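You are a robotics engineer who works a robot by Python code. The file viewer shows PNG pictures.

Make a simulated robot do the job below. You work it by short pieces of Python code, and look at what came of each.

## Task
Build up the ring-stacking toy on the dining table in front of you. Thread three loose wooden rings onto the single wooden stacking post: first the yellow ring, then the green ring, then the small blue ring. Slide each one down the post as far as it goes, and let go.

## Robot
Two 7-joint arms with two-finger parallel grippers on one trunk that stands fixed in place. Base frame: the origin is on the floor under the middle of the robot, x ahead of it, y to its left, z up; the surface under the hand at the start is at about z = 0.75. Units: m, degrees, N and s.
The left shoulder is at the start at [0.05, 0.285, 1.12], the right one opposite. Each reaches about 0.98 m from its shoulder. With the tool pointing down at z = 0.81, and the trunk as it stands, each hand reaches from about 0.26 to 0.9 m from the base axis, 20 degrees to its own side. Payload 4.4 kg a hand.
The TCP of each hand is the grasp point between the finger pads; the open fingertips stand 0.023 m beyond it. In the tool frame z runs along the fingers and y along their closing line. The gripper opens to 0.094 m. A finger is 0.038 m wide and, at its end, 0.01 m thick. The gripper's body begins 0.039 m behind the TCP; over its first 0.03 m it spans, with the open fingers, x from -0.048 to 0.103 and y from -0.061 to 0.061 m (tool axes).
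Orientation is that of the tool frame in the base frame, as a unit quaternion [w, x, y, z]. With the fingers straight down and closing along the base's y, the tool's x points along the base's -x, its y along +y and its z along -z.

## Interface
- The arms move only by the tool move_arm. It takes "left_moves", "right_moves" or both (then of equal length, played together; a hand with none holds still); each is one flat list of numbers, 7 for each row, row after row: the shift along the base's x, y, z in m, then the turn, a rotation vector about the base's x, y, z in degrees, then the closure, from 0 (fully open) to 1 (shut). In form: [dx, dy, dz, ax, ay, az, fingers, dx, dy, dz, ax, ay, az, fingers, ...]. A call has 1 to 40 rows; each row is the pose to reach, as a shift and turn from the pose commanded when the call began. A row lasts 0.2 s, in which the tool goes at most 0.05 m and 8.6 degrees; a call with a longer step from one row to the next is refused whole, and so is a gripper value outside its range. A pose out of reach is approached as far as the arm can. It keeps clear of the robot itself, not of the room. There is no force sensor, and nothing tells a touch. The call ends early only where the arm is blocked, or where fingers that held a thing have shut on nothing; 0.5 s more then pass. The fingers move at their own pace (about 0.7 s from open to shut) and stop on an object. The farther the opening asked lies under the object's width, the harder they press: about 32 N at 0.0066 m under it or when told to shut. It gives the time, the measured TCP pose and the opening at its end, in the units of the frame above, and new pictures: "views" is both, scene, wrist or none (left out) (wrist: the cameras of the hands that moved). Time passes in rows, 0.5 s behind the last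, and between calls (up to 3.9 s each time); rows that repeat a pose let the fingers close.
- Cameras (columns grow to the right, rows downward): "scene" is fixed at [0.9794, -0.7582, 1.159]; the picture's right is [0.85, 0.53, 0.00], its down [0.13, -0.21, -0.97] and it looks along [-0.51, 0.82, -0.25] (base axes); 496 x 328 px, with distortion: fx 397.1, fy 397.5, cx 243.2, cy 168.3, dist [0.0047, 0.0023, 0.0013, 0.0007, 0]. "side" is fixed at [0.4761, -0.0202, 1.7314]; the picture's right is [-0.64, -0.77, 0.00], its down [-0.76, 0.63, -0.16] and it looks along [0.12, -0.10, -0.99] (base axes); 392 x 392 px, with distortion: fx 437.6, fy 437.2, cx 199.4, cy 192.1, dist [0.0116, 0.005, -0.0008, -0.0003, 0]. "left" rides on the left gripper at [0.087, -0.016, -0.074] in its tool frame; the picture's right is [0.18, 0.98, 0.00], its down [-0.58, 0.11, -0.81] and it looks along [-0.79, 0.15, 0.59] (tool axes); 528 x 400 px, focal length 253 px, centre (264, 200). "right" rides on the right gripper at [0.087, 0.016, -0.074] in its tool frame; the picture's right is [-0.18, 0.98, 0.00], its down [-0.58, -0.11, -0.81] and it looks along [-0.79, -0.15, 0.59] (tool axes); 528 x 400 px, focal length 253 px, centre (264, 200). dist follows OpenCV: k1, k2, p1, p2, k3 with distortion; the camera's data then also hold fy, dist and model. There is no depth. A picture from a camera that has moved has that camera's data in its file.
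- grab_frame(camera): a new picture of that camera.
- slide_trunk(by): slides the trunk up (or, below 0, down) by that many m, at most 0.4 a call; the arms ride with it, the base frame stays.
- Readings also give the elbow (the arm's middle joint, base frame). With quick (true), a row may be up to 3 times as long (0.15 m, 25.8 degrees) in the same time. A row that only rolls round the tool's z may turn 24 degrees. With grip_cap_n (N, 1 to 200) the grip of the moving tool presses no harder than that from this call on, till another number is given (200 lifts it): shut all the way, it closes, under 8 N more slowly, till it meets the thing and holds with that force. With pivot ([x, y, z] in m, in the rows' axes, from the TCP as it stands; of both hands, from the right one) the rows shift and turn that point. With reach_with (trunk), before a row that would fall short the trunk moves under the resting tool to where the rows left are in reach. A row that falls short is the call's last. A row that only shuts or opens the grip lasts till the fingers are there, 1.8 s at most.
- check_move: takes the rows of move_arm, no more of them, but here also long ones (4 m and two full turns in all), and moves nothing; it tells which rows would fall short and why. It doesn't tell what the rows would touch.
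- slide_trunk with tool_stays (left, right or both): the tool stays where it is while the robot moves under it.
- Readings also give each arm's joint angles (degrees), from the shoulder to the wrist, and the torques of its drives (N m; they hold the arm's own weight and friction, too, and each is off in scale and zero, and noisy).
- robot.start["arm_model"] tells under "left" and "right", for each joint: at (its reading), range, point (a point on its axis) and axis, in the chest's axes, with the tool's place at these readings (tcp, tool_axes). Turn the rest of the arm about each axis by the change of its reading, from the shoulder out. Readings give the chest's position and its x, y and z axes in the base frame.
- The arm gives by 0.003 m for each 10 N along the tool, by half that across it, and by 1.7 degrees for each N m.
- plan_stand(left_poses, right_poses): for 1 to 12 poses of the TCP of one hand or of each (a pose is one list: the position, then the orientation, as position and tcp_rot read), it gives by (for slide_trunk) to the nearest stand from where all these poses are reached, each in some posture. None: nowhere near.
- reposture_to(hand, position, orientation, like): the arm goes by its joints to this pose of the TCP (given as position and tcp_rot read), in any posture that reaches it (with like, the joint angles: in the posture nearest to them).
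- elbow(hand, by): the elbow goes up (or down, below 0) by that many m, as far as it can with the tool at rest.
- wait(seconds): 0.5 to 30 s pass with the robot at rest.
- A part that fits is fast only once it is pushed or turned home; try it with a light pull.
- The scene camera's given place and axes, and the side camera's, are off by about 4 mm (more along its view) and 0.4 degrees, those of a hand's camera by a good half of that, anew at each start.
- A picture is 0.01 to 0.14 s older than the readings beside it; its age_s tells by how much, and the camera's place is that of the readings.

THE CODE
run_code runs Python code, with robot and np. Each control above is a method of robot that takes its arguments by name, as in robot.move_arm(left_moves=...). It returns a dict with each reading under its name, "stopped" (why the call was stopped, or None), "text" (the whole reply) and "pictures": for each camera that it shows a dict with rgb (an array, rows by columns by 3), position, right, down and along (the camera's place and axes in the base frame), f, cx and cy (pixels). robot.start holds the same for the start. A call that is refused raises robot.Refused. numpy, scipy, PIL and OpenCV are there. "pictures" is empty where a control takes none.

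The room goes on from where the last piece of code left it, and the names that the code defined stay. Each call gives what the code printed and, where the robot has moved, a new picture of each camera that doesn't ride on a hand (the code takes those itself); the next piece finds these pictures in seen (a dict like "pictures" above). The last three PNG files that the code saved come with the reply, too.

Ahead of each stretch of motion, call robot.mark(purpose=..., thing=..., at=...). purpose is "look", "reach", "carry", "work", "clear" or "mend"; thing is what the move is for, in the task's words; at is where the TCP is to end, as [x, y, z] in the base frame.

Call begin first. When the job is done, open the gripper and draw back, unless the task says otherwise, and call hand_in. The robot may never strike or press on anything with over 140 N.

Request:
begin()

```text
The code runs in /workdir/runs/start0.
time: 0.0
left_position: [0.5777, 0.1179, 1.1063]
left_tcp_rot: [0.0, 0.0, 1.0, -0.001]
left_gripper_width: 0.094
left_joint angles: [85.6, 25.8, -63.2, 97.0, 88.9, -115.2, 70.1]
left_joint torques: [26.71, -1.74, 12.23, 0.46, -0.29, -0.19, 0.02]
left_elbow: [0.4367, 0.4528, 1.1008]
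right_position: [0.5875, -0.3932, 1.1176]
right_tcp_rot: [0.0, 0.0, 1.0, 0.0]
right_gripper_width: 0.094
right_joint angles: [85.2, 55.1, -61.1, 97.4, -89.5, 115.2, -138.3]
right_joint torques: [24.78, 1.66, 14.16, 2.22, 0.35, 0.0, 0.3]
right_elbow: [0.3023, -0.6196, 1.1083]
trunk travel left (down, up): [-0.199, 0.364]
chest position: [-0.0011, 0.0008, 1.1203]
chest axes: [[1.0, -0.0002, 0.0], [0.0002, 1.0, 0.0], [0.0, 0.0, 1.0]]
at 0 s; pictures: scene, side
```

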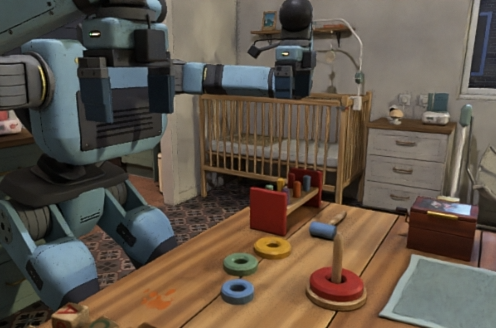

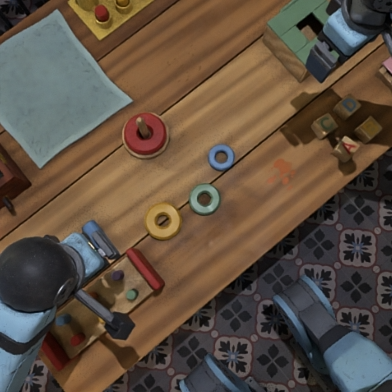

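```python
import numpy as np, cv2
from PIL import Image
print(robot.start.keys())
P={}
for c in ['scene','side','left','right']:
    r=robot.grab_frame(camera=c)
    p=r['pictures'][c]; P[c]=p
    print(c,{k:v for k,v in p.items() if k!='rgb'})
def up(p,box,s,name):
    im=Image.fromarray(np.asarray(p['rgb']).astype(np.uint8)).crop(box)
    im=im.resize((im.width*s,im.height*s),Image.BICUBIC); im.save(name)
up(P['scene'],(200,200,400,328),6,'a.png')
up(P['side'],(110,95,260,255),7,'b.png')
Image.fromarray(np.hstack([P['left']['rgb'],P['right']['rgb']]).astype(np.uint8)).save('c.png')
print(robot.start['arm_model'])
```

```text
dict_keys(['stopped', 'text', 'time', 'left_position', 'left_tcp_rot', 'left_gripper_width', 'left_joint angles', 'left_joint torques', 'left_elbow', 'right_position', 'right_tcp_rot', 'right_gripper_width', 'right_joint angles', 'right_joint torques', 'right_elbow', 'trunk travel left (down, up)', 'chest position', 'chest axes', 'pictures', 'arm_model'])
scene {'position': array([ 0.9794, -0.7582,  1.159 ]), 'right': array([0.8499, 0.5269, 0.    ]), 'down': array([ 0.1327, -0.214 , -0.9678]), 'along': array([-0.5099,  0.8225, -0.2518]), 'f': 397.1, 'cx': 243.2, 'cy': 168.3, 'fy': 397.5, 'dist': array([0.0047, 0.0023, 0.0013, 0.0007, 0.    ]), 'model': 'radial', 'age_s': 0.092}
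side {'position': array([ 0.4761, -0.0202,  1.7314]), 'right': array([-0.6367, -0.7711,  0.    ]), 'down': array([-0.761 ,  0.6283, -0.162 ]), 'along': array([ 0.1249, -0.1031, -0.9868]), 'f': 437.6, 'cx': 199.4, 'cy': 192.1, 'fy': 437.2, 'dist': array([ 0.0116,  0.005 , -0.0008, -0.0003,  0.    ]), 'model': 'radial', 'age_s': 0.086}
left {'position': array([0.4901, 0.1007, 1.1814]), 'right': array([-0.184 ,  0.9829,  0.0021]), 'down': array([0.5823, 0.1073, 0.8058]), 'along': array([ 0.7919,  0.1495, -0.5921]), 'f': 252.6, 'cx': 264.0, 'cy': 200.0, 'age_s': 0.085}
right {'position': array([ 0.5002, -0.3797,  1.1907]), 'right': array([ 1.839e-01,  9.829e-01, -6.000e-04]), 'down': array([ 0.5799, -0.1079,  0.8076]), 'along': array([ 0.7938, -0.1489, -0.5897]), 'f': 252.6, 'cx': 264.0, 'cy': 200.0, 'age_s': 0.096}
{'left': {'at': [85.57, 25.81, -63.19, 97.03, 88.88, -115.17, 70.06], 'range': [[-66.0, 170.0], [-23.0, 147.0], [-147.0, 147.0], [2.0, 144.0], [-164.0, 164.0], [-115.0, 115.0], [-172.0, 172.0]], 'point': [[0.05, 0.2094, 0.0], [0.05, 0.285, 0.0], [0.1631, 0.3399, -0.0088], [0.4354, 0.4518, -0.0208], [0.4939, 0.3496, 0.0332], [0.578, 0.1182, 0.1488], [0.578, 0.1182, 0.0938]], 'axis': [[0.0, -1.0, 0.0], [0.0773, 0.0, 0.997], [-0.8975, -0.4354, 0.0696], [0.1268, -0.4061, -0.905], [-0.3093, 0.8507, -0.425], [-0.9398, -0.3417, 0.0], [0.0001, -0.0002, 1.0]], 'slides': [False, False, False, False, False, False, False], 'tcp': [0.578, 0.1182, -0.0132], 'tool_axes': [[-1.0, -0.0006, 0.0001], [-0.0006, 1.0, 0.0002], [-0.0001, 0.0002, -1.0]]}, 'right': {'at': [85.24, 55.1, -61.06, 97.38, -89.54, 115.16, -138.3], 'range': [[-66.0, 170.0], [-23.0, 147.0], [-147.0, 147.0], [2.0, 144.0], [-164.0, 164.0], [-115.0, 115.0], [-172.0, 172.0]], 'point': [[0.05, -0.2094, 0.0], [0.05, -0.285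, 0.0], [0.1218, -0.3883, -0.006], [0.3046, -0.6195, -0.0115], [0.4043, -0.5574, 0.0431], [0.5882, -0.3936, 0.1588], [0.5882, -0.3936, 0.1038]], 'axis': [[0.0, -1.0, 0.0], [-0.0829, 0.0, -0.9966], [0.5702, -0.8202, -0.0475], [-0.3229, -0.2768, 0.9051], [0.6759, 0.602, 0.4252], [-0.6651, 0.7467, 0.0001], [0.0, 0.0001, -1.0]], 'slides': [False, False, False, False, False, False, False], 'tcp': [0.5882, -0.3936, -0.0032], 'tool_axes': [[-1.0, 0.0002, 0.0], [0.0002, 1.0, 0.0001], [0.0, 0.0001, -1.0]]}}
at 0 s; pictures: a.png, b.png, c.png
```

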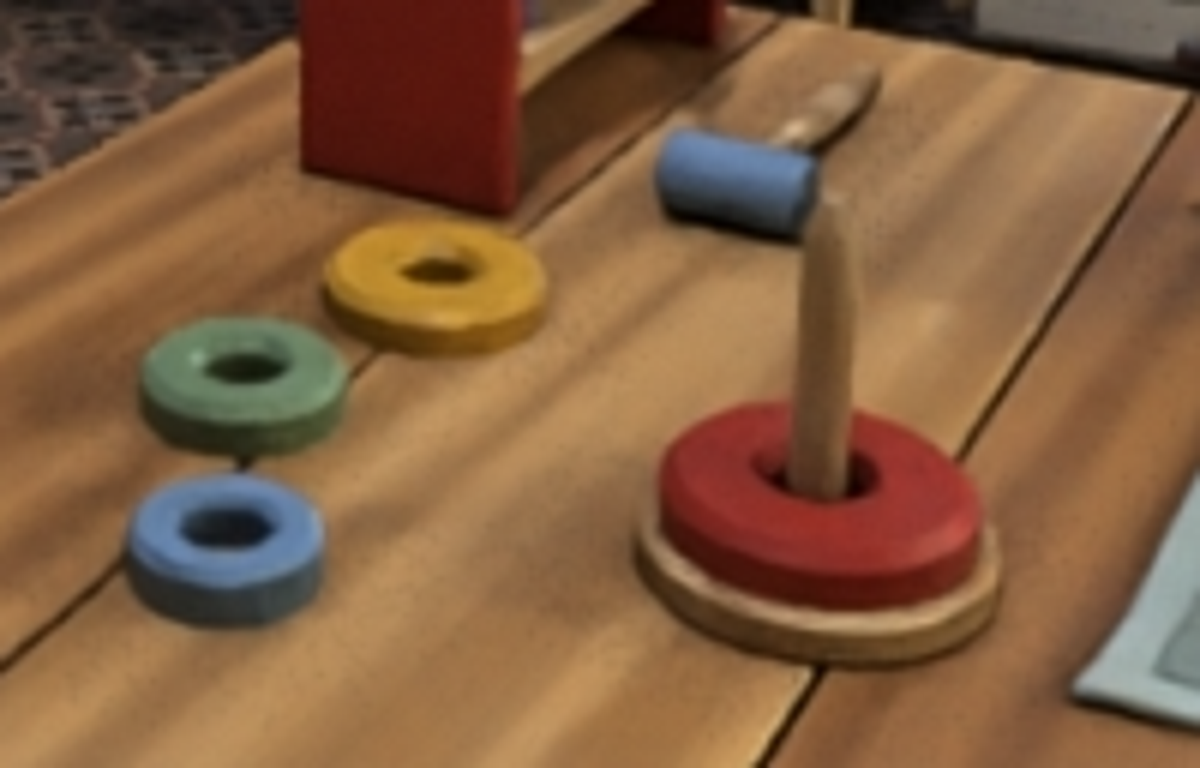

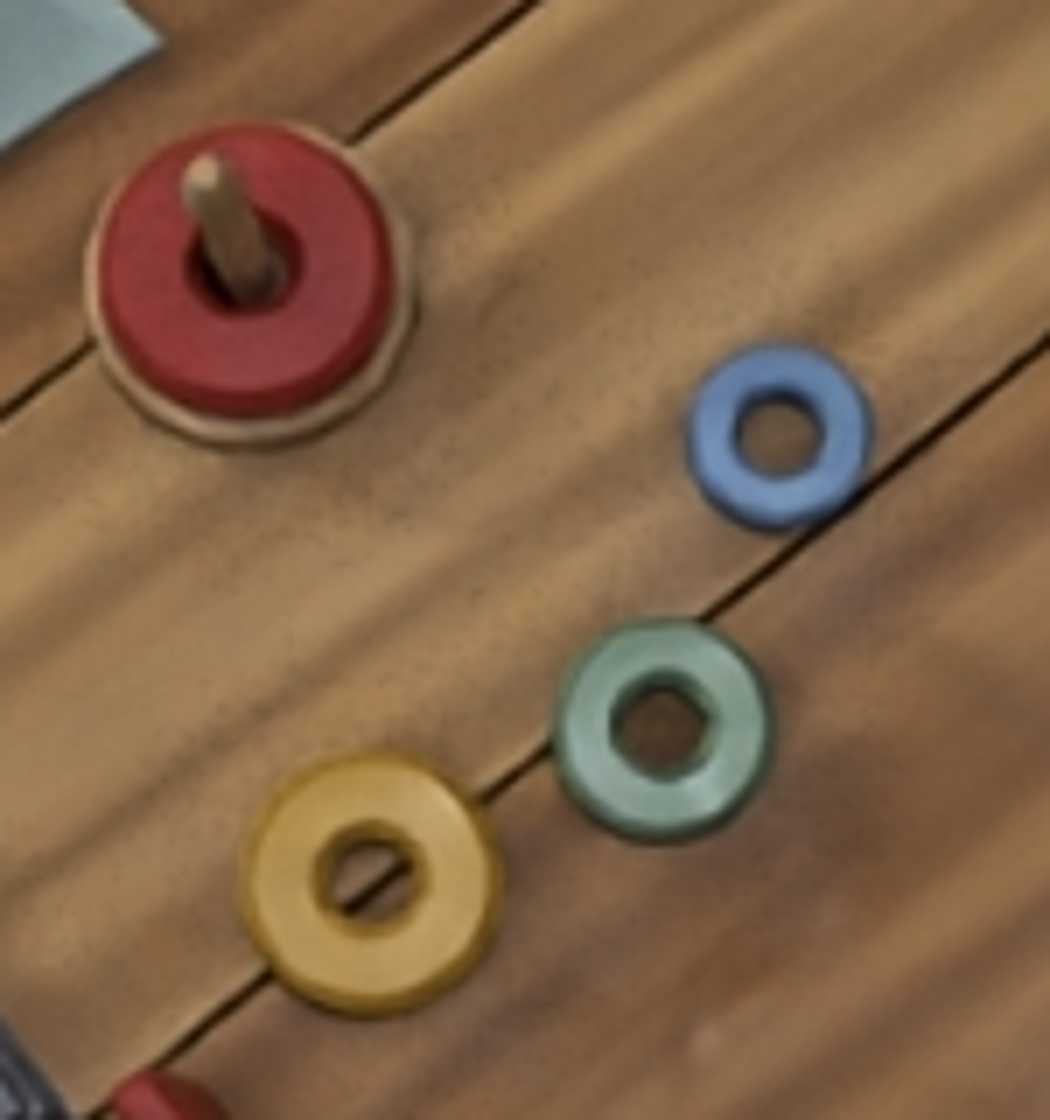

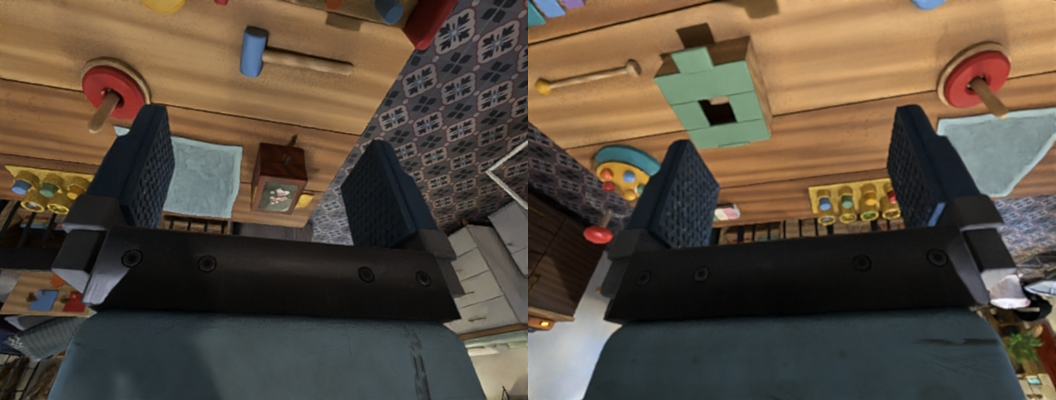

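```python
from scipy.spatial.transform import Rotation as Rot
from scipy.optimize import least_squares
def camR(p): return np.array([p['right'],p['down'],p['along']],float)
def Kof(p): return np.array([[p['f'],0,p['cx']],[0,p.get('fy',p['f']),p['cy']],[0,0,1.]])
def proj(p,X):
    X=np.atleast_2d(X).astype(float); Y=(X-np.array(p['position']))@camR(p).T
    d=np.array(p.get('dist',np.zeros(5)),float)
    return cv2.projectPoints(Y,np.zeros(3),np.zeros(3),Kof(p),d)[0].reshape(-1,2)
def ray(p,uv):
    d=np.array(p.get('dist',np.zeros(5)),float)
    n=cv2.undistortPoints(np.array([[uv]],float),Kof(p),d).ravel()
    v=camR(p).T@np.array([n[0],n[1],1]); return np.array(p['position'],float),v/np.linalg.norm(v)
def onz(p,uv,z):
    o,v=ray(p,uv); return o+v*(z-o[2])/v[2]
def tri(obs):
    A=np.zeros((3,3));b=np.zeros(3)
    for p,uv in obs:
        o,v=ray(p,uv);M=np.eye(3)-np.outer(v,v);A+=M;b+=M@o
    X=np.linalg.solve(A,b); return X,[np.round(proj(p,X)[0]-uv,1) for p,uv in obs]
sc=lambda x,y:(200+x/6-.5,200+y/6-.5); sd=lambda x,y:(110+x/7-.5,95+y/7-.5)
np.set_printoptions(precision=4,suppress=True)
for n,a,b in [('yellow',(437,262),(372,878)),('green',(245,360),(663,725)),('blue',(227,518),(780,432)),('red',(818,467),(244,262)),('tip',(833,190),(204,168))]:
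    print(n,tri([(P['scene'],sc(*a)),(P['side'],sd(*b))]))
up(P['scene'],(50,0,340,140),5,'a.png')
up(P['left'],(60,40,180,150),8,'b.png')
up(P['right'],(390,25,510,135),8,'c.png')
```

```text
yellow (array([ 0.6004, -0.0193,  0.7689]), [array([ 0.6, -0. ]), array([0.5, 0.2])])
green (array([ 0.5795, -0.1214,  0.7678]), [array([ 0.8, -0. ]), array([0.7, 0.2])])
blue (array([ 0.6293, -0.2114,  0.7685]), [array([ 0.7, -0. ]), array([0.5, 0.2])])
red (array([ 0.7795, -0.1117,  0.7828]), [array([ 0.6, -0.1]), array([0.4, 0.2])])
tip (array([ 0.7793, -0.1118,  0.8739]), [array([ 1. , -0.2]), array([0.7, 0.4])])
at 0 s; pictures: a.png, b.png, c.png
```

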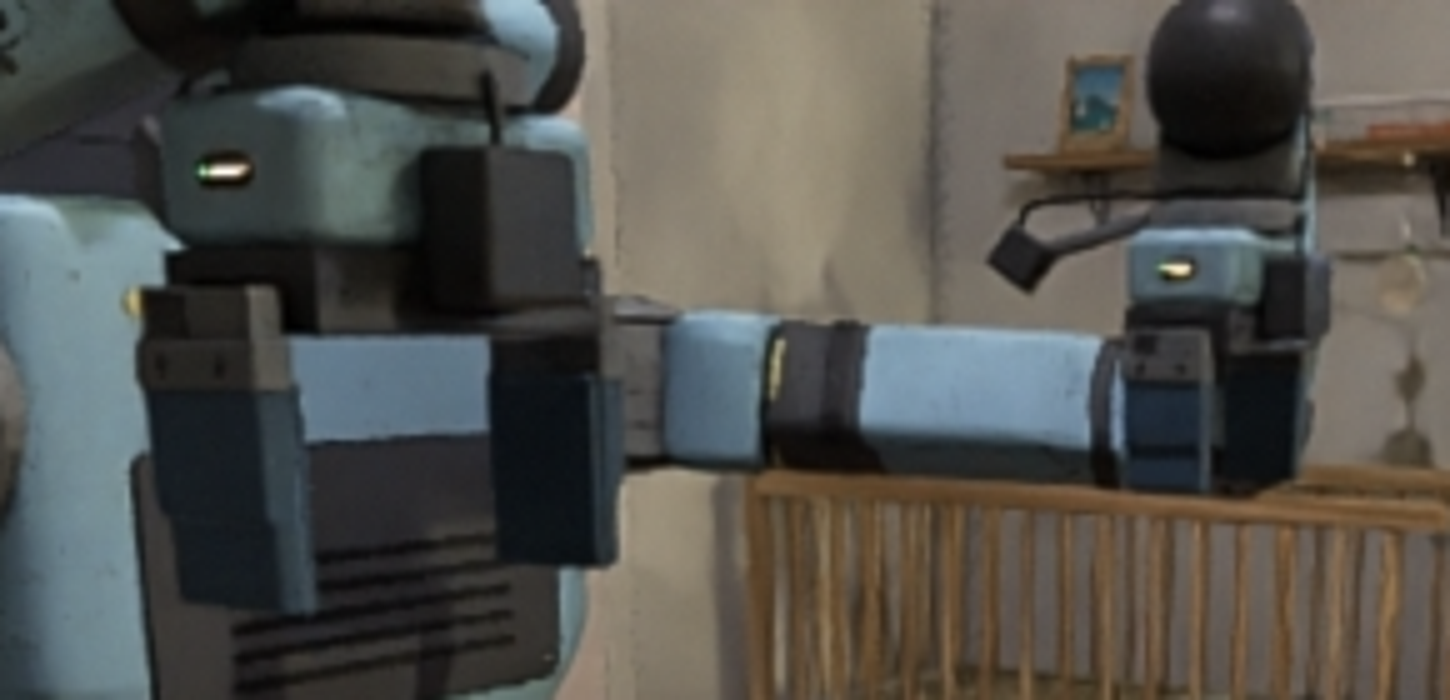

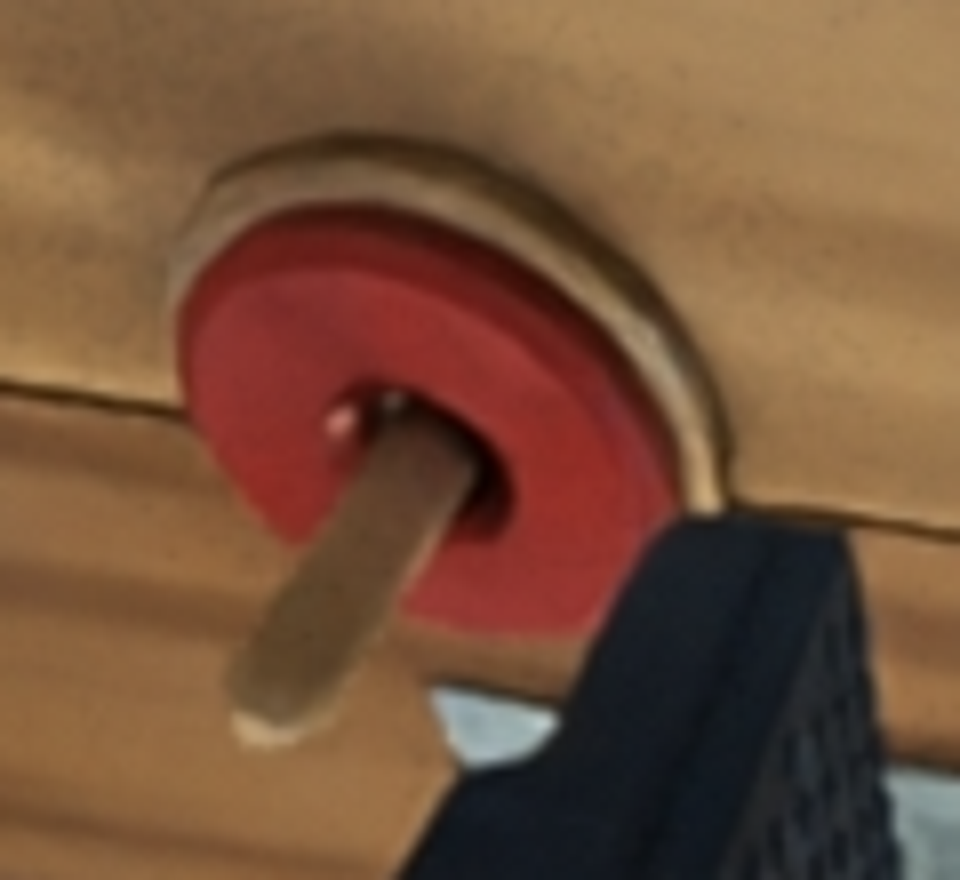

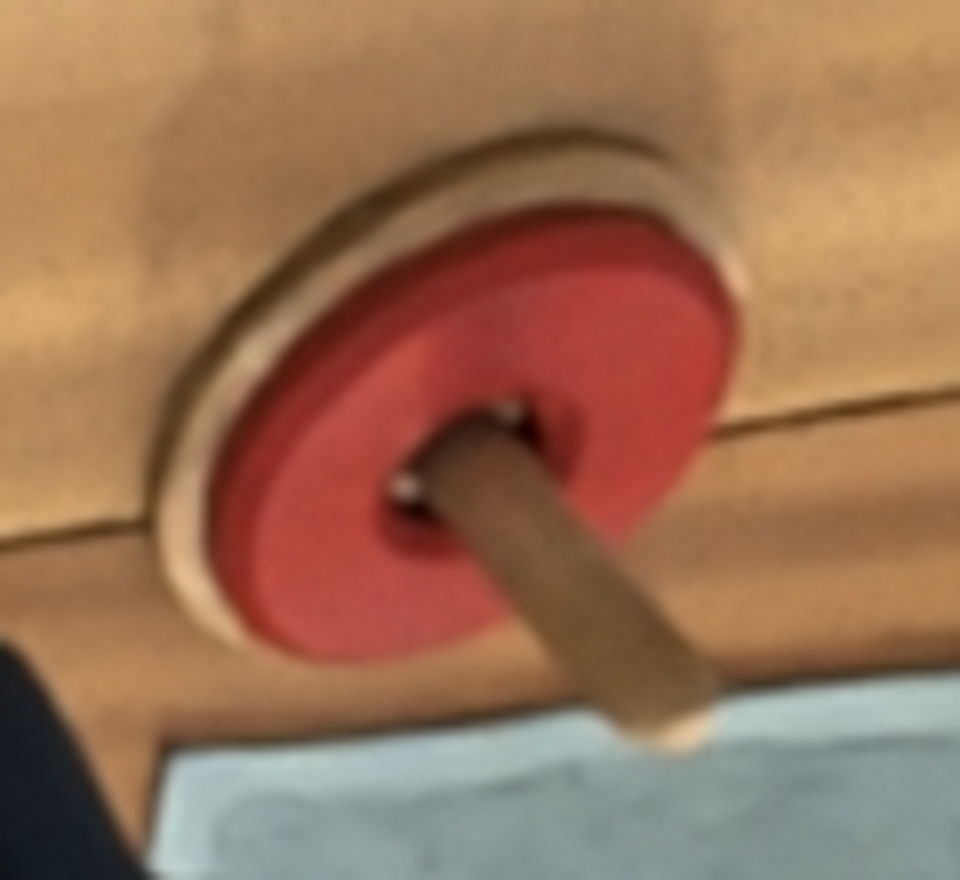

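```python
from PIL import ImageDraw
def Rq(q): return Rot.from_quat([q[1],q[2],q[3],q[0]])
def qR(R):
    q=R.as_quat(); return [q[3],q[0],q[1],q[2]]
def overlay(p,box,s,name,lines,gamma=1):
    a=(255*(np.asarray(p['rgb'])/255.)**gamma).astype(np.uint8)
    im=Image.fromarray(a).crop(box); im=im.resize((im.width*s,im.height*s),Image.BICUBIC)
    d=ImageDraw.Draw(im)
    for X,col in lines:
        uv=(proj(p,X)+.5-np.array(box[:2]))*s
        d.line([tuple(u) for u in uv],fill=col,width=1)
    im.save(name); return im
def circ(c,r,R=None):
    t=np.linspace(0,2*np.pi,60); X=np.c_[r*np.cos(t),r*np.sin(t),0*t]
    return np.array(c)+(X if R is None else R.apply(X))
def boxl(pos,R,xr,yr,zr,col):
    L=[]
    for z in zr: L.append([[xr[0],yr[0],z],[xr[1],yr[0],z],[xr[1],yr[1],z],[xr[0],yr[1],z],[xr[0],yr[0],z]])
    for x in xr:
        for y in yr: L.append([[x,y,zr[0]],[x,y,zr[1]]])
    return [(np.array(pos)+R.apply(np.array(l)),col) for l in L]
S=robot.start
L=[]
for h in ['left','right']:
    pos=S[h+'_position'];R=Rq(S[h+'_tcp_rot'])
    L+=boxl(pos,R,(-.019,.019),(.047,.057),(-.039,.023),'yellow')+boxl(pos,R,(-.019,.019),(-.057,-.047),(-.039,.023),'yellow')
    L+=boxl(pos,R,(-.022,.022),(-.05,.05),(-.06,-.039),'red')
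overlay(P['scene'],(60,0,190,135),8,'a.png',L,.6)
overlay(P['scene'],(235,0,335,110),9,'b.png',L,.6)
overlay(P['right'],(0,60,528,400),2,'c.png',L[len(L)//2:],.6)
lf=lambda x,y:(60+x/8-.5,40+y/8-.5); rt=lambda x,y:(390+x/8-.5,25+y/8-.5)
print(tri([(P['left'],lf(266,725)),(P['right'],rt(682,733))]))
print(tri([(P['left'],lf(266,725)),(P['right'],rt(682,733)),(P['scene'],sc(833,190)),(P['side'],sd(204,168))]))
for n,a,b,z in [('yellow',(243,880),(503,880),.765),('green',(553,728),(776,728),.765),('blue',(686,436),(874,436),.765),('red',(100,268),(395,268),.778),('base',(85,280),(416,280),.76),('bluehole',(737,435),(823,435),.765),('yh',(328,878),(415,878),.765)]:
    print(n,np.linalg.norm(onz(P['side'],sd(*a),z)-onz(P['side'],sd(*b),z)))
```

```text
(array([ 0.7851, -0.1119,  0.8646]), [array([0. , 0.9]), array([-0. , -0.9])])
(array([ 0.7806, -0.1118,  0.8703]), [array([-2.4,  1. ]), array([ 3.4, -1.1]), array([1.6, 1.8]), array([0.6, 0.5])])
yellow 0.08222491837012778
green 0.0711246661332506
blue 0.06089888357376639
red 0.09504251450346535
base 0.10858534389370378
bluehole 0.0278597320007792
yh 0.027517064572023957
at 0 s; pictures: a.png, b.png, c.png
```

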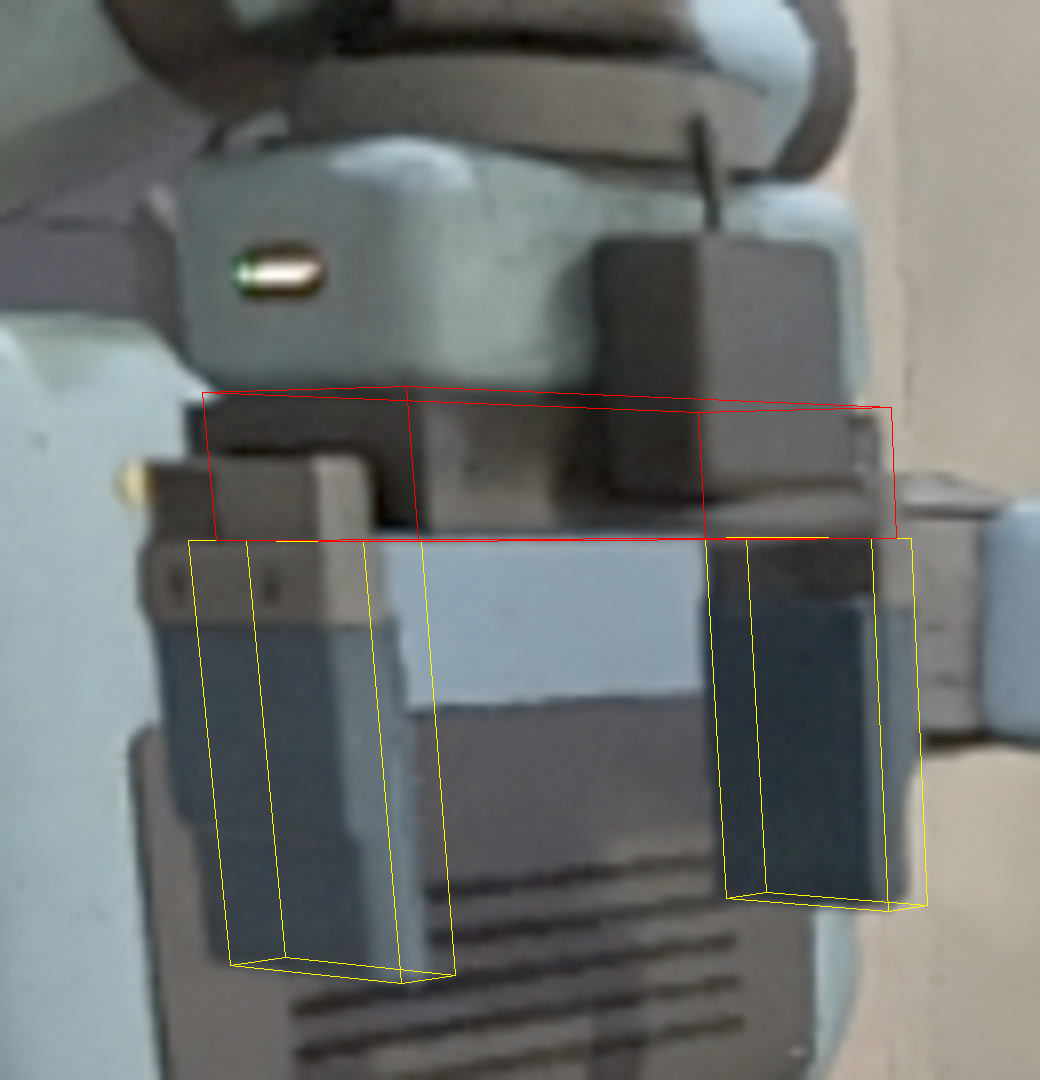

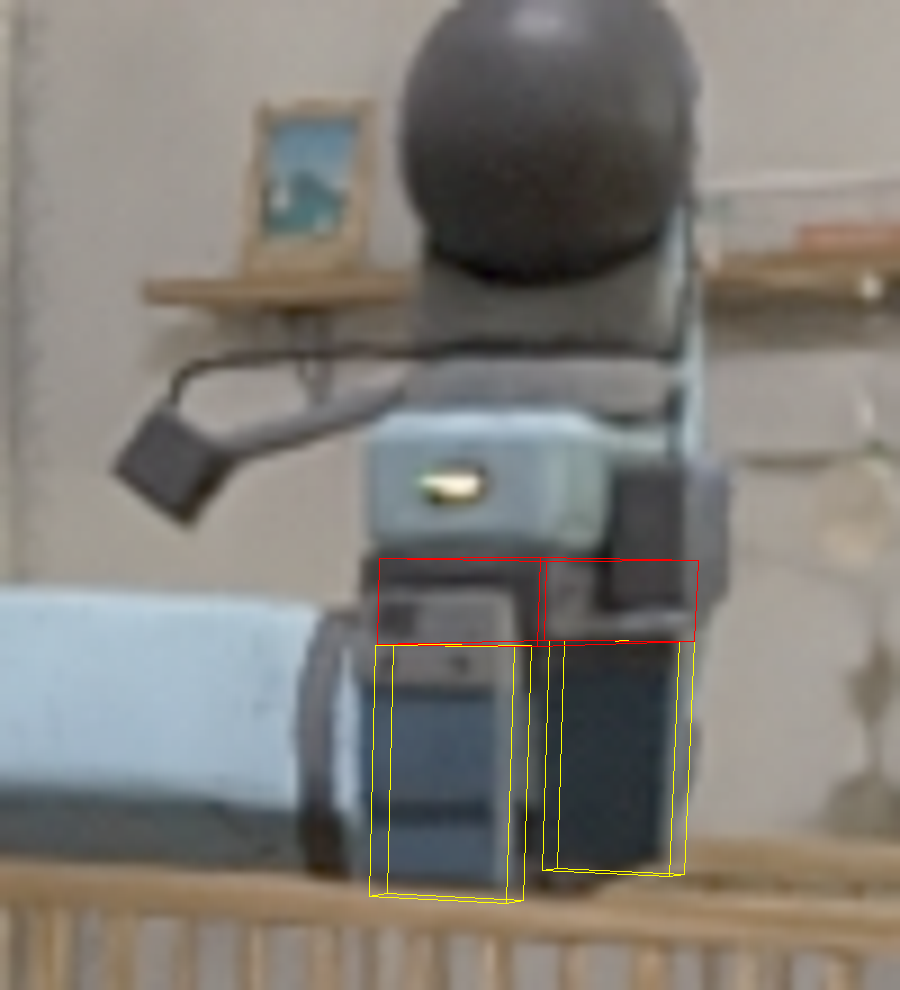

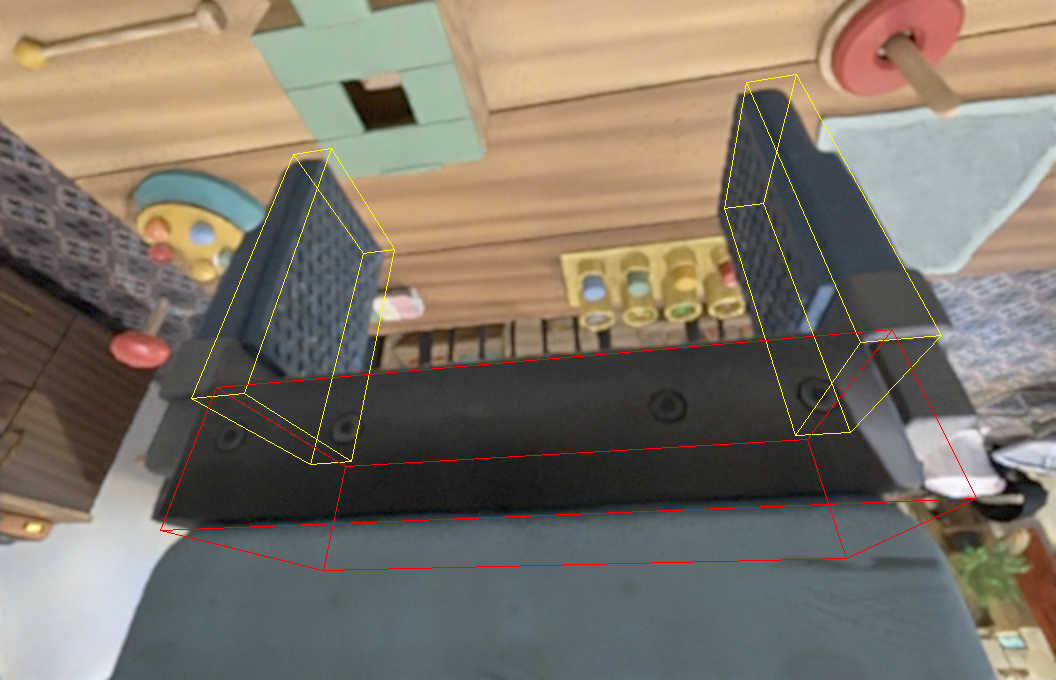

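```python
from scipy.spatial.transform import Slerp
from scipy.interpolate import CubicSpline, PchipInterpolator
def toolR(psi,th):
    psi,th=np.radians([psi,th]); f=np.array([np.cos(psi),np.sin(psi),0]);u=np.array([0,0,1.])
    z=f*np.sin(th)-u*np.cos(th); x=f*np.cos(th)+u*np.sin(th); y=np.cross(z,x)
    return Rot.from_matrix(np.c_[x,y,z])
PSI,TH=30,50
RG=toolR(PSI,TH); FW=np.array([np.cos(np.radians(PSI)),np.sin(np.radians(PSI)),0]); LT=np.array([-FW[1],FW[0],0])
cmd={'p':np.array(S['right_position'],float),'R':Rq(S['right_tcp_rot']),'g':0.}
def ease(n):
    t=np.arange(1,n+1)/n; return 0.5-0.5*np.cos(np.pi*t)
def trap(n,a=.25):
    t=np.linspace(0,1,n*50+1); v=np.minimum(1,np.minimum(t,1-t)/a); s=np.r_[0,np.cumsum((v[1:]+v[:-1])/2)]; return (s/s[-1])[50::50]
def bez(C,s):
    C=np.array(C,float); t=np.linspace(0,1,400)[:,None]
    from math import comb
    n=len(C)-1; X=sum(comb(n,i)*t**i*(1-t)**(n-i)*C[i] for i in range(n+1))
    l=np.r_[0,np.cumsum(np.linalg.norm(np.diff(X,axis=0),axis=1))]; l/=l[-1]
    return np.array([np.interp(s,l,X[:,k]) for k in range(3)]).T
def rows(ps,Rs,gs):
    out=[]
    for p,R,g in zip(ps,Rs,gs):
        out+=list(np.array(p)-cmd['p'])+list((R*cmd['R'].inv()).as_rotvec(degrees=True))+[g]
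    return [float(v) for v in out]
def go(ps,Rs,gs,**kw):
    r=robot.move_arm(right_moves=rows(ps,Rs,gs),**kw)
    cmd.update(p=np.array(ps[-1],float),R=Rs[-1],g=gs[-1])
    print(r['text']); print('cmd',cmd['p'])
    return r
print('bench',onz(P['scene'],sc(303,170),.75),onz(P['scene'],sc(515,213),.75))
for uv in [(345,148),(323,125),(348,105),(367,130)]: print('block',onz(P['side'],uv,.79))
print('sorter',onz(P['side'],(263,38),.75),onz(P['side'],(301,81),.75))
Y=np.array([.6015,-.019,.75])
pre=Y-0.005*FW+np.array([0,0,0.032+0.05])
n=25; s=trap(n,.2)
ps=bez([cmd['p'],[.585,-.2,1.04],pre+[-.005,-.01,.12],pre],s)
sl=Slerp([0,1],Rot.concatenate([cmd['R'],RG])); sr=np.r_[trap(n-1,.18),1]
Rs=[sl(min(1,x)) for x in sr]
print(max(np.degrees((Rs[i+1]*Rs[i].inv()).magnitude()) for i in range(n-1)))
print(robot.check_move(right_moves=rows(ps,Rs,[0]*n))['text'])
print(robot.check_move(right_moves=rows([ps[12],pre,pre-[0,0,.05],[.777,-.115,.93],[.777,-.115,.81],[.575,-.124,.78],[.625,-.214,.78]],[Rs[12]]+[RG]*6,[0]*7))['text'])
for p,R in list(zip(ps,Rs))[::3]: print(p,p+R.apply([.087,.016,-.074]),p+R.apply([0,0,-.162]))
```

```text
bench [0.4891 0.0662 0.75  ] [0.5866 0.0741 0.75  ]
block [ 0.4663 -0.4301  0.79  ]
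block [ 0.5366 -0.4282  0.79  ]
block [ 0.5356 -0.5027  0.79  ]
block [ 0.4656 -0.4957  0.79  ]
sorter [ 0.7928 -0.4802  0.75  ] [ 0.6528 -0.478   0.75  ]
7.76765646636528
every row is in reach
every row is in reach
[ 0.5875 -0.3909  1.1167] [ 0.5008 -0.3742  1.1909] [ 0.5877 -0.392   1.2787]
[ 0.5871 -0.357   1.1028] [ 0.5072 -0.3301  1.1814] [ 0.5897 -0.3744  1.2638]
[ 0.587  -0.292   1.0745] [ 0.5231 -0.2528  1.1622] [ 0.5854 -0.3369  1.2302]
[ 0.5876 -0.226   1.0425] [ 0.5433 -0.1828  1.1398] [ 0.5721 -0.2939  1.1888]
[ 0.5888 -0.1623  1.0063] [ 0.5644 -0.1239  1.1122] [ 0.5519 -0.2447  1.1407]
[ 0.5908 -0.1028  0.9635] [ 0.5833 -0.0774  1.0758] [ 0.5285 -0.189   1.0857]
[ 0.5935 -0.0524  0.9106] [ 0.5972 -0.0459  1.0257] [ 0.506 -0.131  1.022]
[ 0.5962 -0.0251  0.8537] [ 0.6035 -0.0359  0.9683] [ 0.4916 -0.0904  0.9587]
[ 0.5972 -0.0215  0.832 ] [ 0.6045 -0.0357  0.9462] [ 0.4897 -0.0835  0.9361]
at 0 s; pictures: scene, side
```

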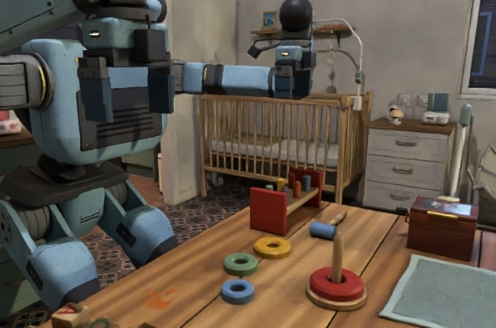

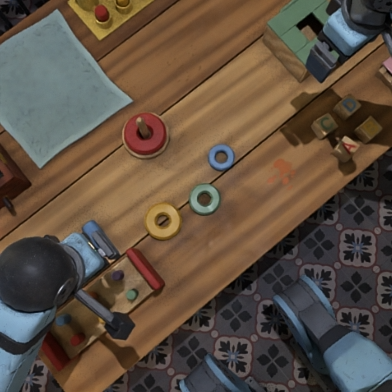

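```python
print('tower',tri([(P['scene'],(72,310)),(P['side'],(348,146))]))
robot.mark(purpose="reach",thing="yellow ring",at=[.597,-.0215,.783])
r1=go(ps,Rs,[0]*n,views='both')
print(r1['pictures'].keys())
def fingers(r,col='yellow'):
    pos=r['right_position'];R=Rq(r['right_tcp_rot']);w=r['right_gripper_width']/2
    return boxl(pos,R,(-.019,.019),(w,w+.01),(-.039,.023),col)+boxl(pos,R,(-.019,.019),(-w-.01,-w),(-.039,.023),col)
L=[(circ([.6015,-.019,.766],.041),'red'),(circ([.6015,-.019,.766],.014),'red'),(circ([.5805,-.1214,.766],.035),'red')]
overlay(r1['pictures']['right'],(0,0,528,400),2,'a.png',L)
overlay(r1['pictures']['scene'],(200,140,380,320),6,'b.png',L+fingers(r1))
```

```text
tower (array([ 0.4661, -0.4373,  0.7906]), [array([-0.6, -0.1]), array([-0.4,  0. ])])
time: 5.4
left_position: [0.5777, 0.1179, 1.1063]
left_tcp_rot: [0.0, 0.0, 1.0, -0.001]
left_gripper_width: 0.094
left_joint angles: [85.5, 25.8, -63.1, 97.0, 88.8, -115.2, 70.0]
left_joint torques: [27.21, -1.82, 12.53, -0.56, -0.31, -0.17, -0.07]
left_elbow: [0.4364, 0.4516, 1.0999]
right_position: [0.5962, -0.023, 0.8319]
right_tcp_rot: [-0.107, 0.876, 0.236, 0.408]
right_gripper_width: 0.094
right_joint angles: [53.8, 27.5, -74.2, 107.5, -158.0, 61.6, 50.9]
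right_joint torques: [24.98, 1.01, 14.83, 7.39, -0.46, -0.37, 0.29]
right_elbow: [0.3605, -0.4632, 0.8975]
right joints allow a turn about the tool's z of: [140.0, -290.0]
trunk travel left (down, up): [-0.199, 0.364]
chest position: [-0.0011, 0.0008, 1.1204]
chest axes: [[1.0, 0.0, 0.0], [0.0, 1.0, 0.0], [0.0, 0.0, 1.0]]
cmd [ 0.5972 -0.0215  0.832 ]
dict_keys(['scene', 'right'])
at 5 s; pictures: scene, side, a.png, b.png
```

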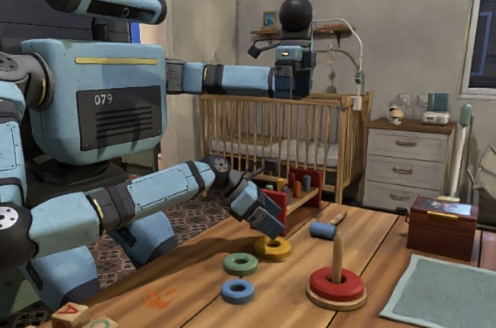

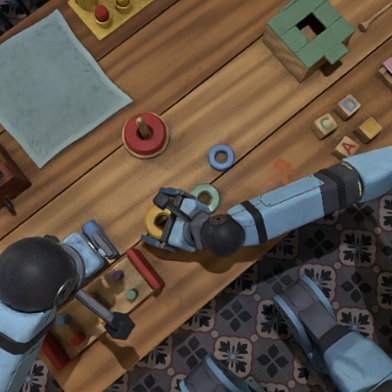

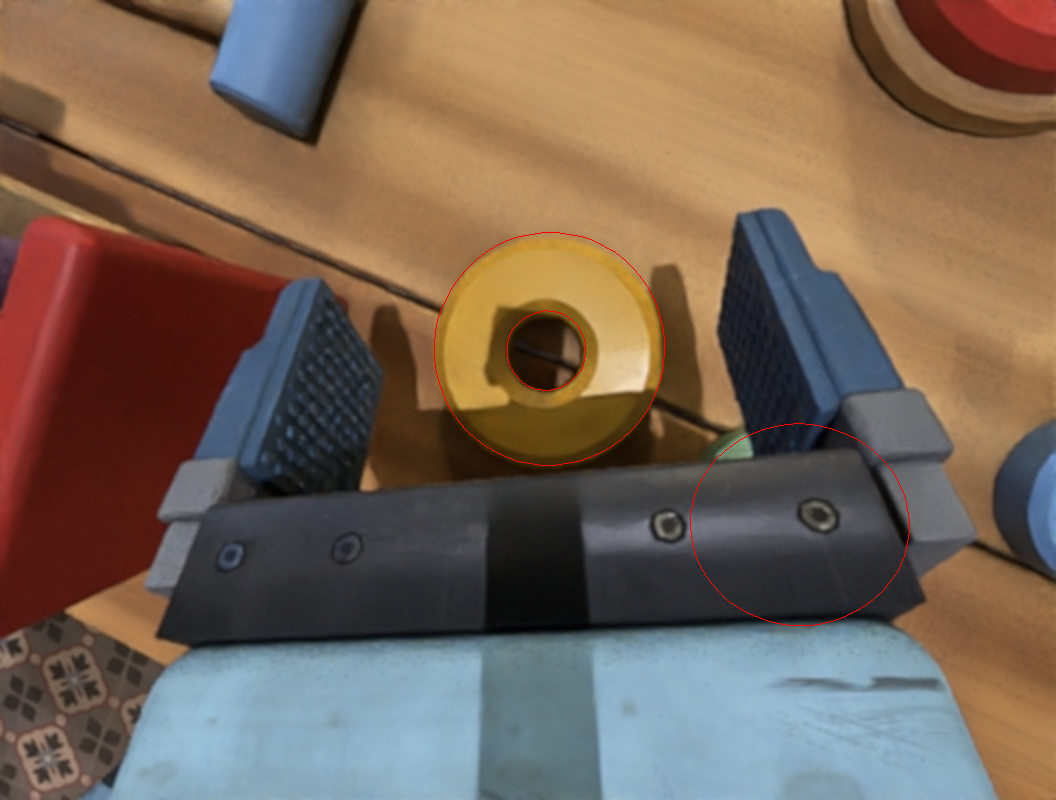

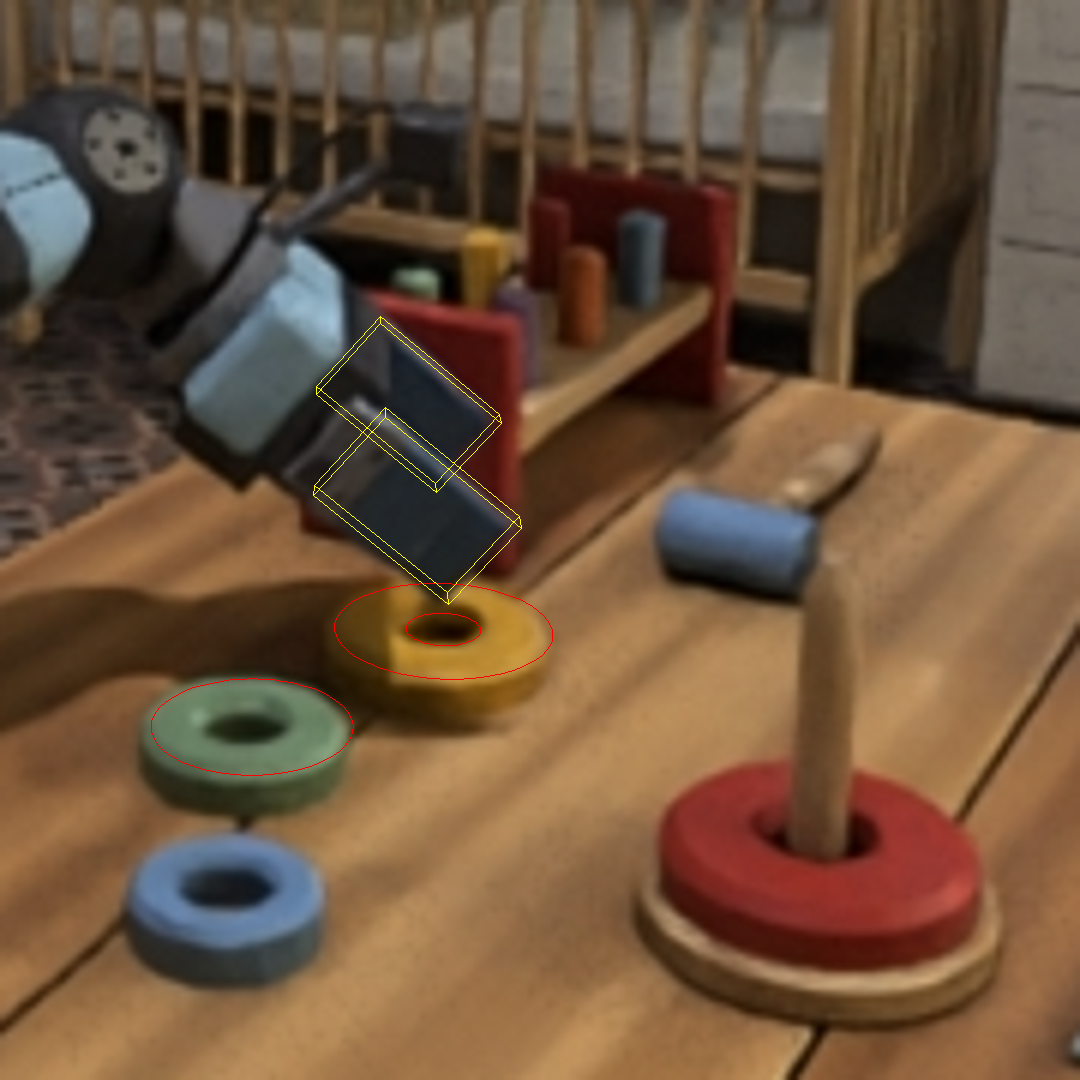

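```python
def toolpt(r,uv,axis,val,p=None):
    p=p or r['pictures']['right'];R=Rq(r['right_tcp_rot']);o,v=ray(p,uv)
    o=R.inv().apply(o-np.array(r['right_position']));v=R.inv().apply(v); return o+v*(val-o[axis])/v[axis]
for uv in [(231,555),(347,548),(667,525),(818,514),(216,503),(857,449)]:
    print(toolpt(r1,np.array(uv)/2-.5,0,.022))
for uv in [(322,280),(738,213)]: print(toolpt(r1,np.array(uv)/2-.5,0,.018))
for uv in [(383,375),(718,330)]: print(toolpt(r1,np.array(uv)/2-.5,0,-.018))
def ringl(c,r,col='red',R=None,t=.018,ch=.003):
    c=np.array(c,float); n=np.array([0,0,1.]) if R is None else R.apply([0,0,1.])
    return [(circ(c+n*ch,r,R),col),(circ(c+n*(t-ch),r,R),col),(circ(c+n*t,.017,R),col)]
overlay(r1['pictures']['scene'],(215,205,305,310),11,'a.png',ringl([.6,-.02,.75],.040)+ringl([.5785,-.1224,.75],.035)+ringl([.628,-.212,.75],.030)+fingers(r1),.7)
overlay(r1['pictures']['right'],(130,90,420,260),4,'b.png',ringl([.6015,-.019,.75],.040)+fingers(r1))
print(np.degrees((Rq(r1['right_tcp_rot'])*RG.inv()).as_rotvec()))
```

```text
[ 0.022  -0.0395 -0.0469]
[ 0.022  -0.0211 -0.0471]
[ 0.022   0.0234 -0.047 ]
[ 0.022   0.0418 -0.047 ]
[ 0.022  -0.0456 -0.0381]
[ 0.022   0.0493 -0.0384]
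[ 0.018  -0.0448  0.0201]
[0.018  0.0488 0.0209]
[-0.018  -0.0454  0.0204]
[-0.018   0.0489  0.0218]
[-0.3187 -0.0332  0.0194]
at 5 s; pictures: a.png, b.png
```

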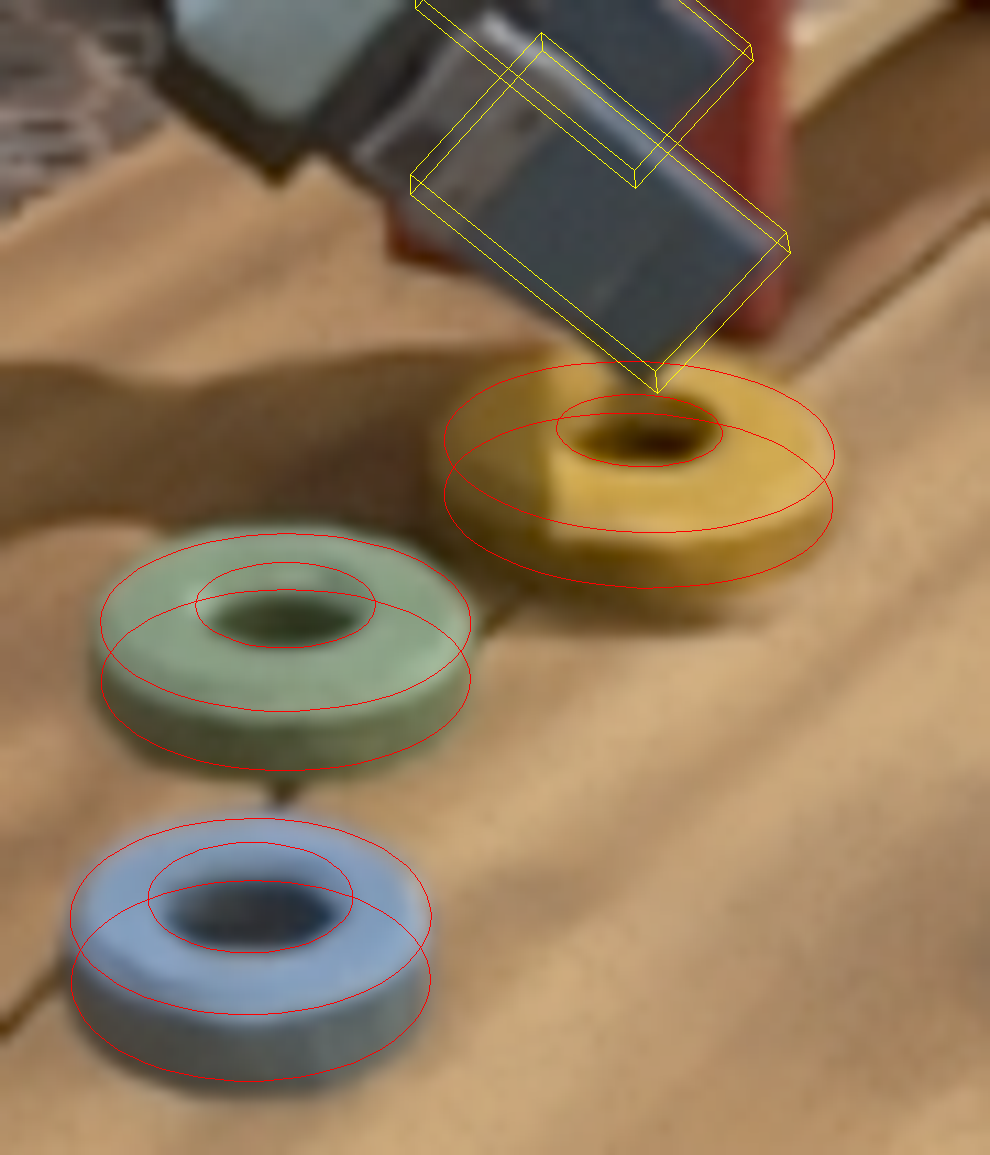

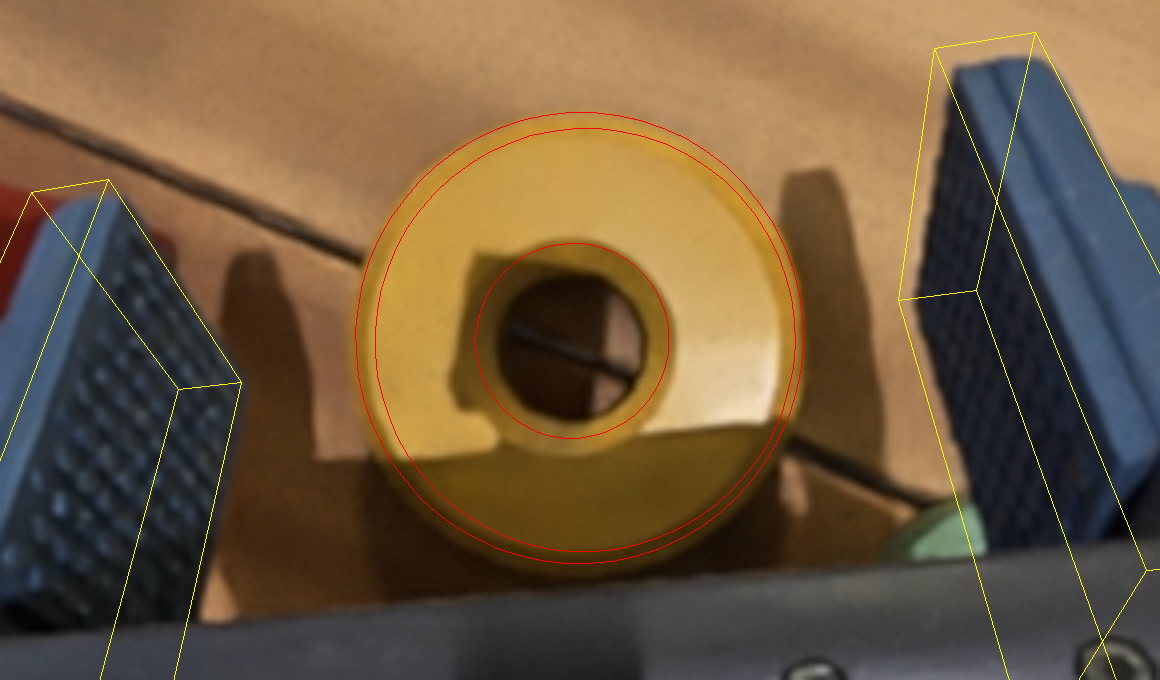

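```python
tgt=np.array([.5958,-.0195,.7818])
n=6; ps=list(bez([cmd['p'],[tgt[0],tgt[1],.82],[tgt[0],tgt[1],.80],tgt],ease(n)))
r2=go(ps+[tgt]*2,[RG]*(n+2),[0]*n+[1,1],views='both')
overlay(r2['pictures']['right'],(0,0,528,400),2,'a.png',ringl([.6008,-.0195,.75],.041))
overlay(r2['pictures']['scene'],(215,185,315,285),10,'b.png',[],.7)
```

```text
time: 7.8
left_position: [0.5777, 0.1179, 1.1063]
left_tcp_rot: [0.0, 0.0, 1.0, -0.001]
left_gripper_width: 0.094
left_joint angles: [85.5, 25.8, -63.1, 97.0, 88.8, -115.2, 70.0]
left_joint torques: [26.48, -0.71, 12.84, 0.08, -0.35, -0.04, -0.07]
left_elbow: [0.4364, 0.4516, 1.0999]
right_position: [0.5967, -0.0225, 0.782]
right_tcp_rot: [-0.108, 0.875, 0.236, 0.408]
right_gripper_width: 0.0831
right_joint angles: [50.3, 27.0, -75.9, 104.0, -162.4, 57.2, 52.0]
right_joint torques: [23.62, 2.14, 13.51, 8.71, -0.52, -0.38, 0.33]
right_elbow: [0.3494, -0.4592, 0.8783]
right joints allow a turn about the tool's z of: [130.0, -270.0]
trunk travel left (down, up): [-0.199, 0.364]
chest position: [-0.0011, 0.0008, 1.1204]
chest axes: [[1.0, 0.0, 0.0], [0.0, 1.0, 0.0], [0.0, 0.0, 1.0]]
cmd [ 0.5958 -0.0195  0.7818]
at 8 s; pictures: scene, side, a.png, b.png
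```

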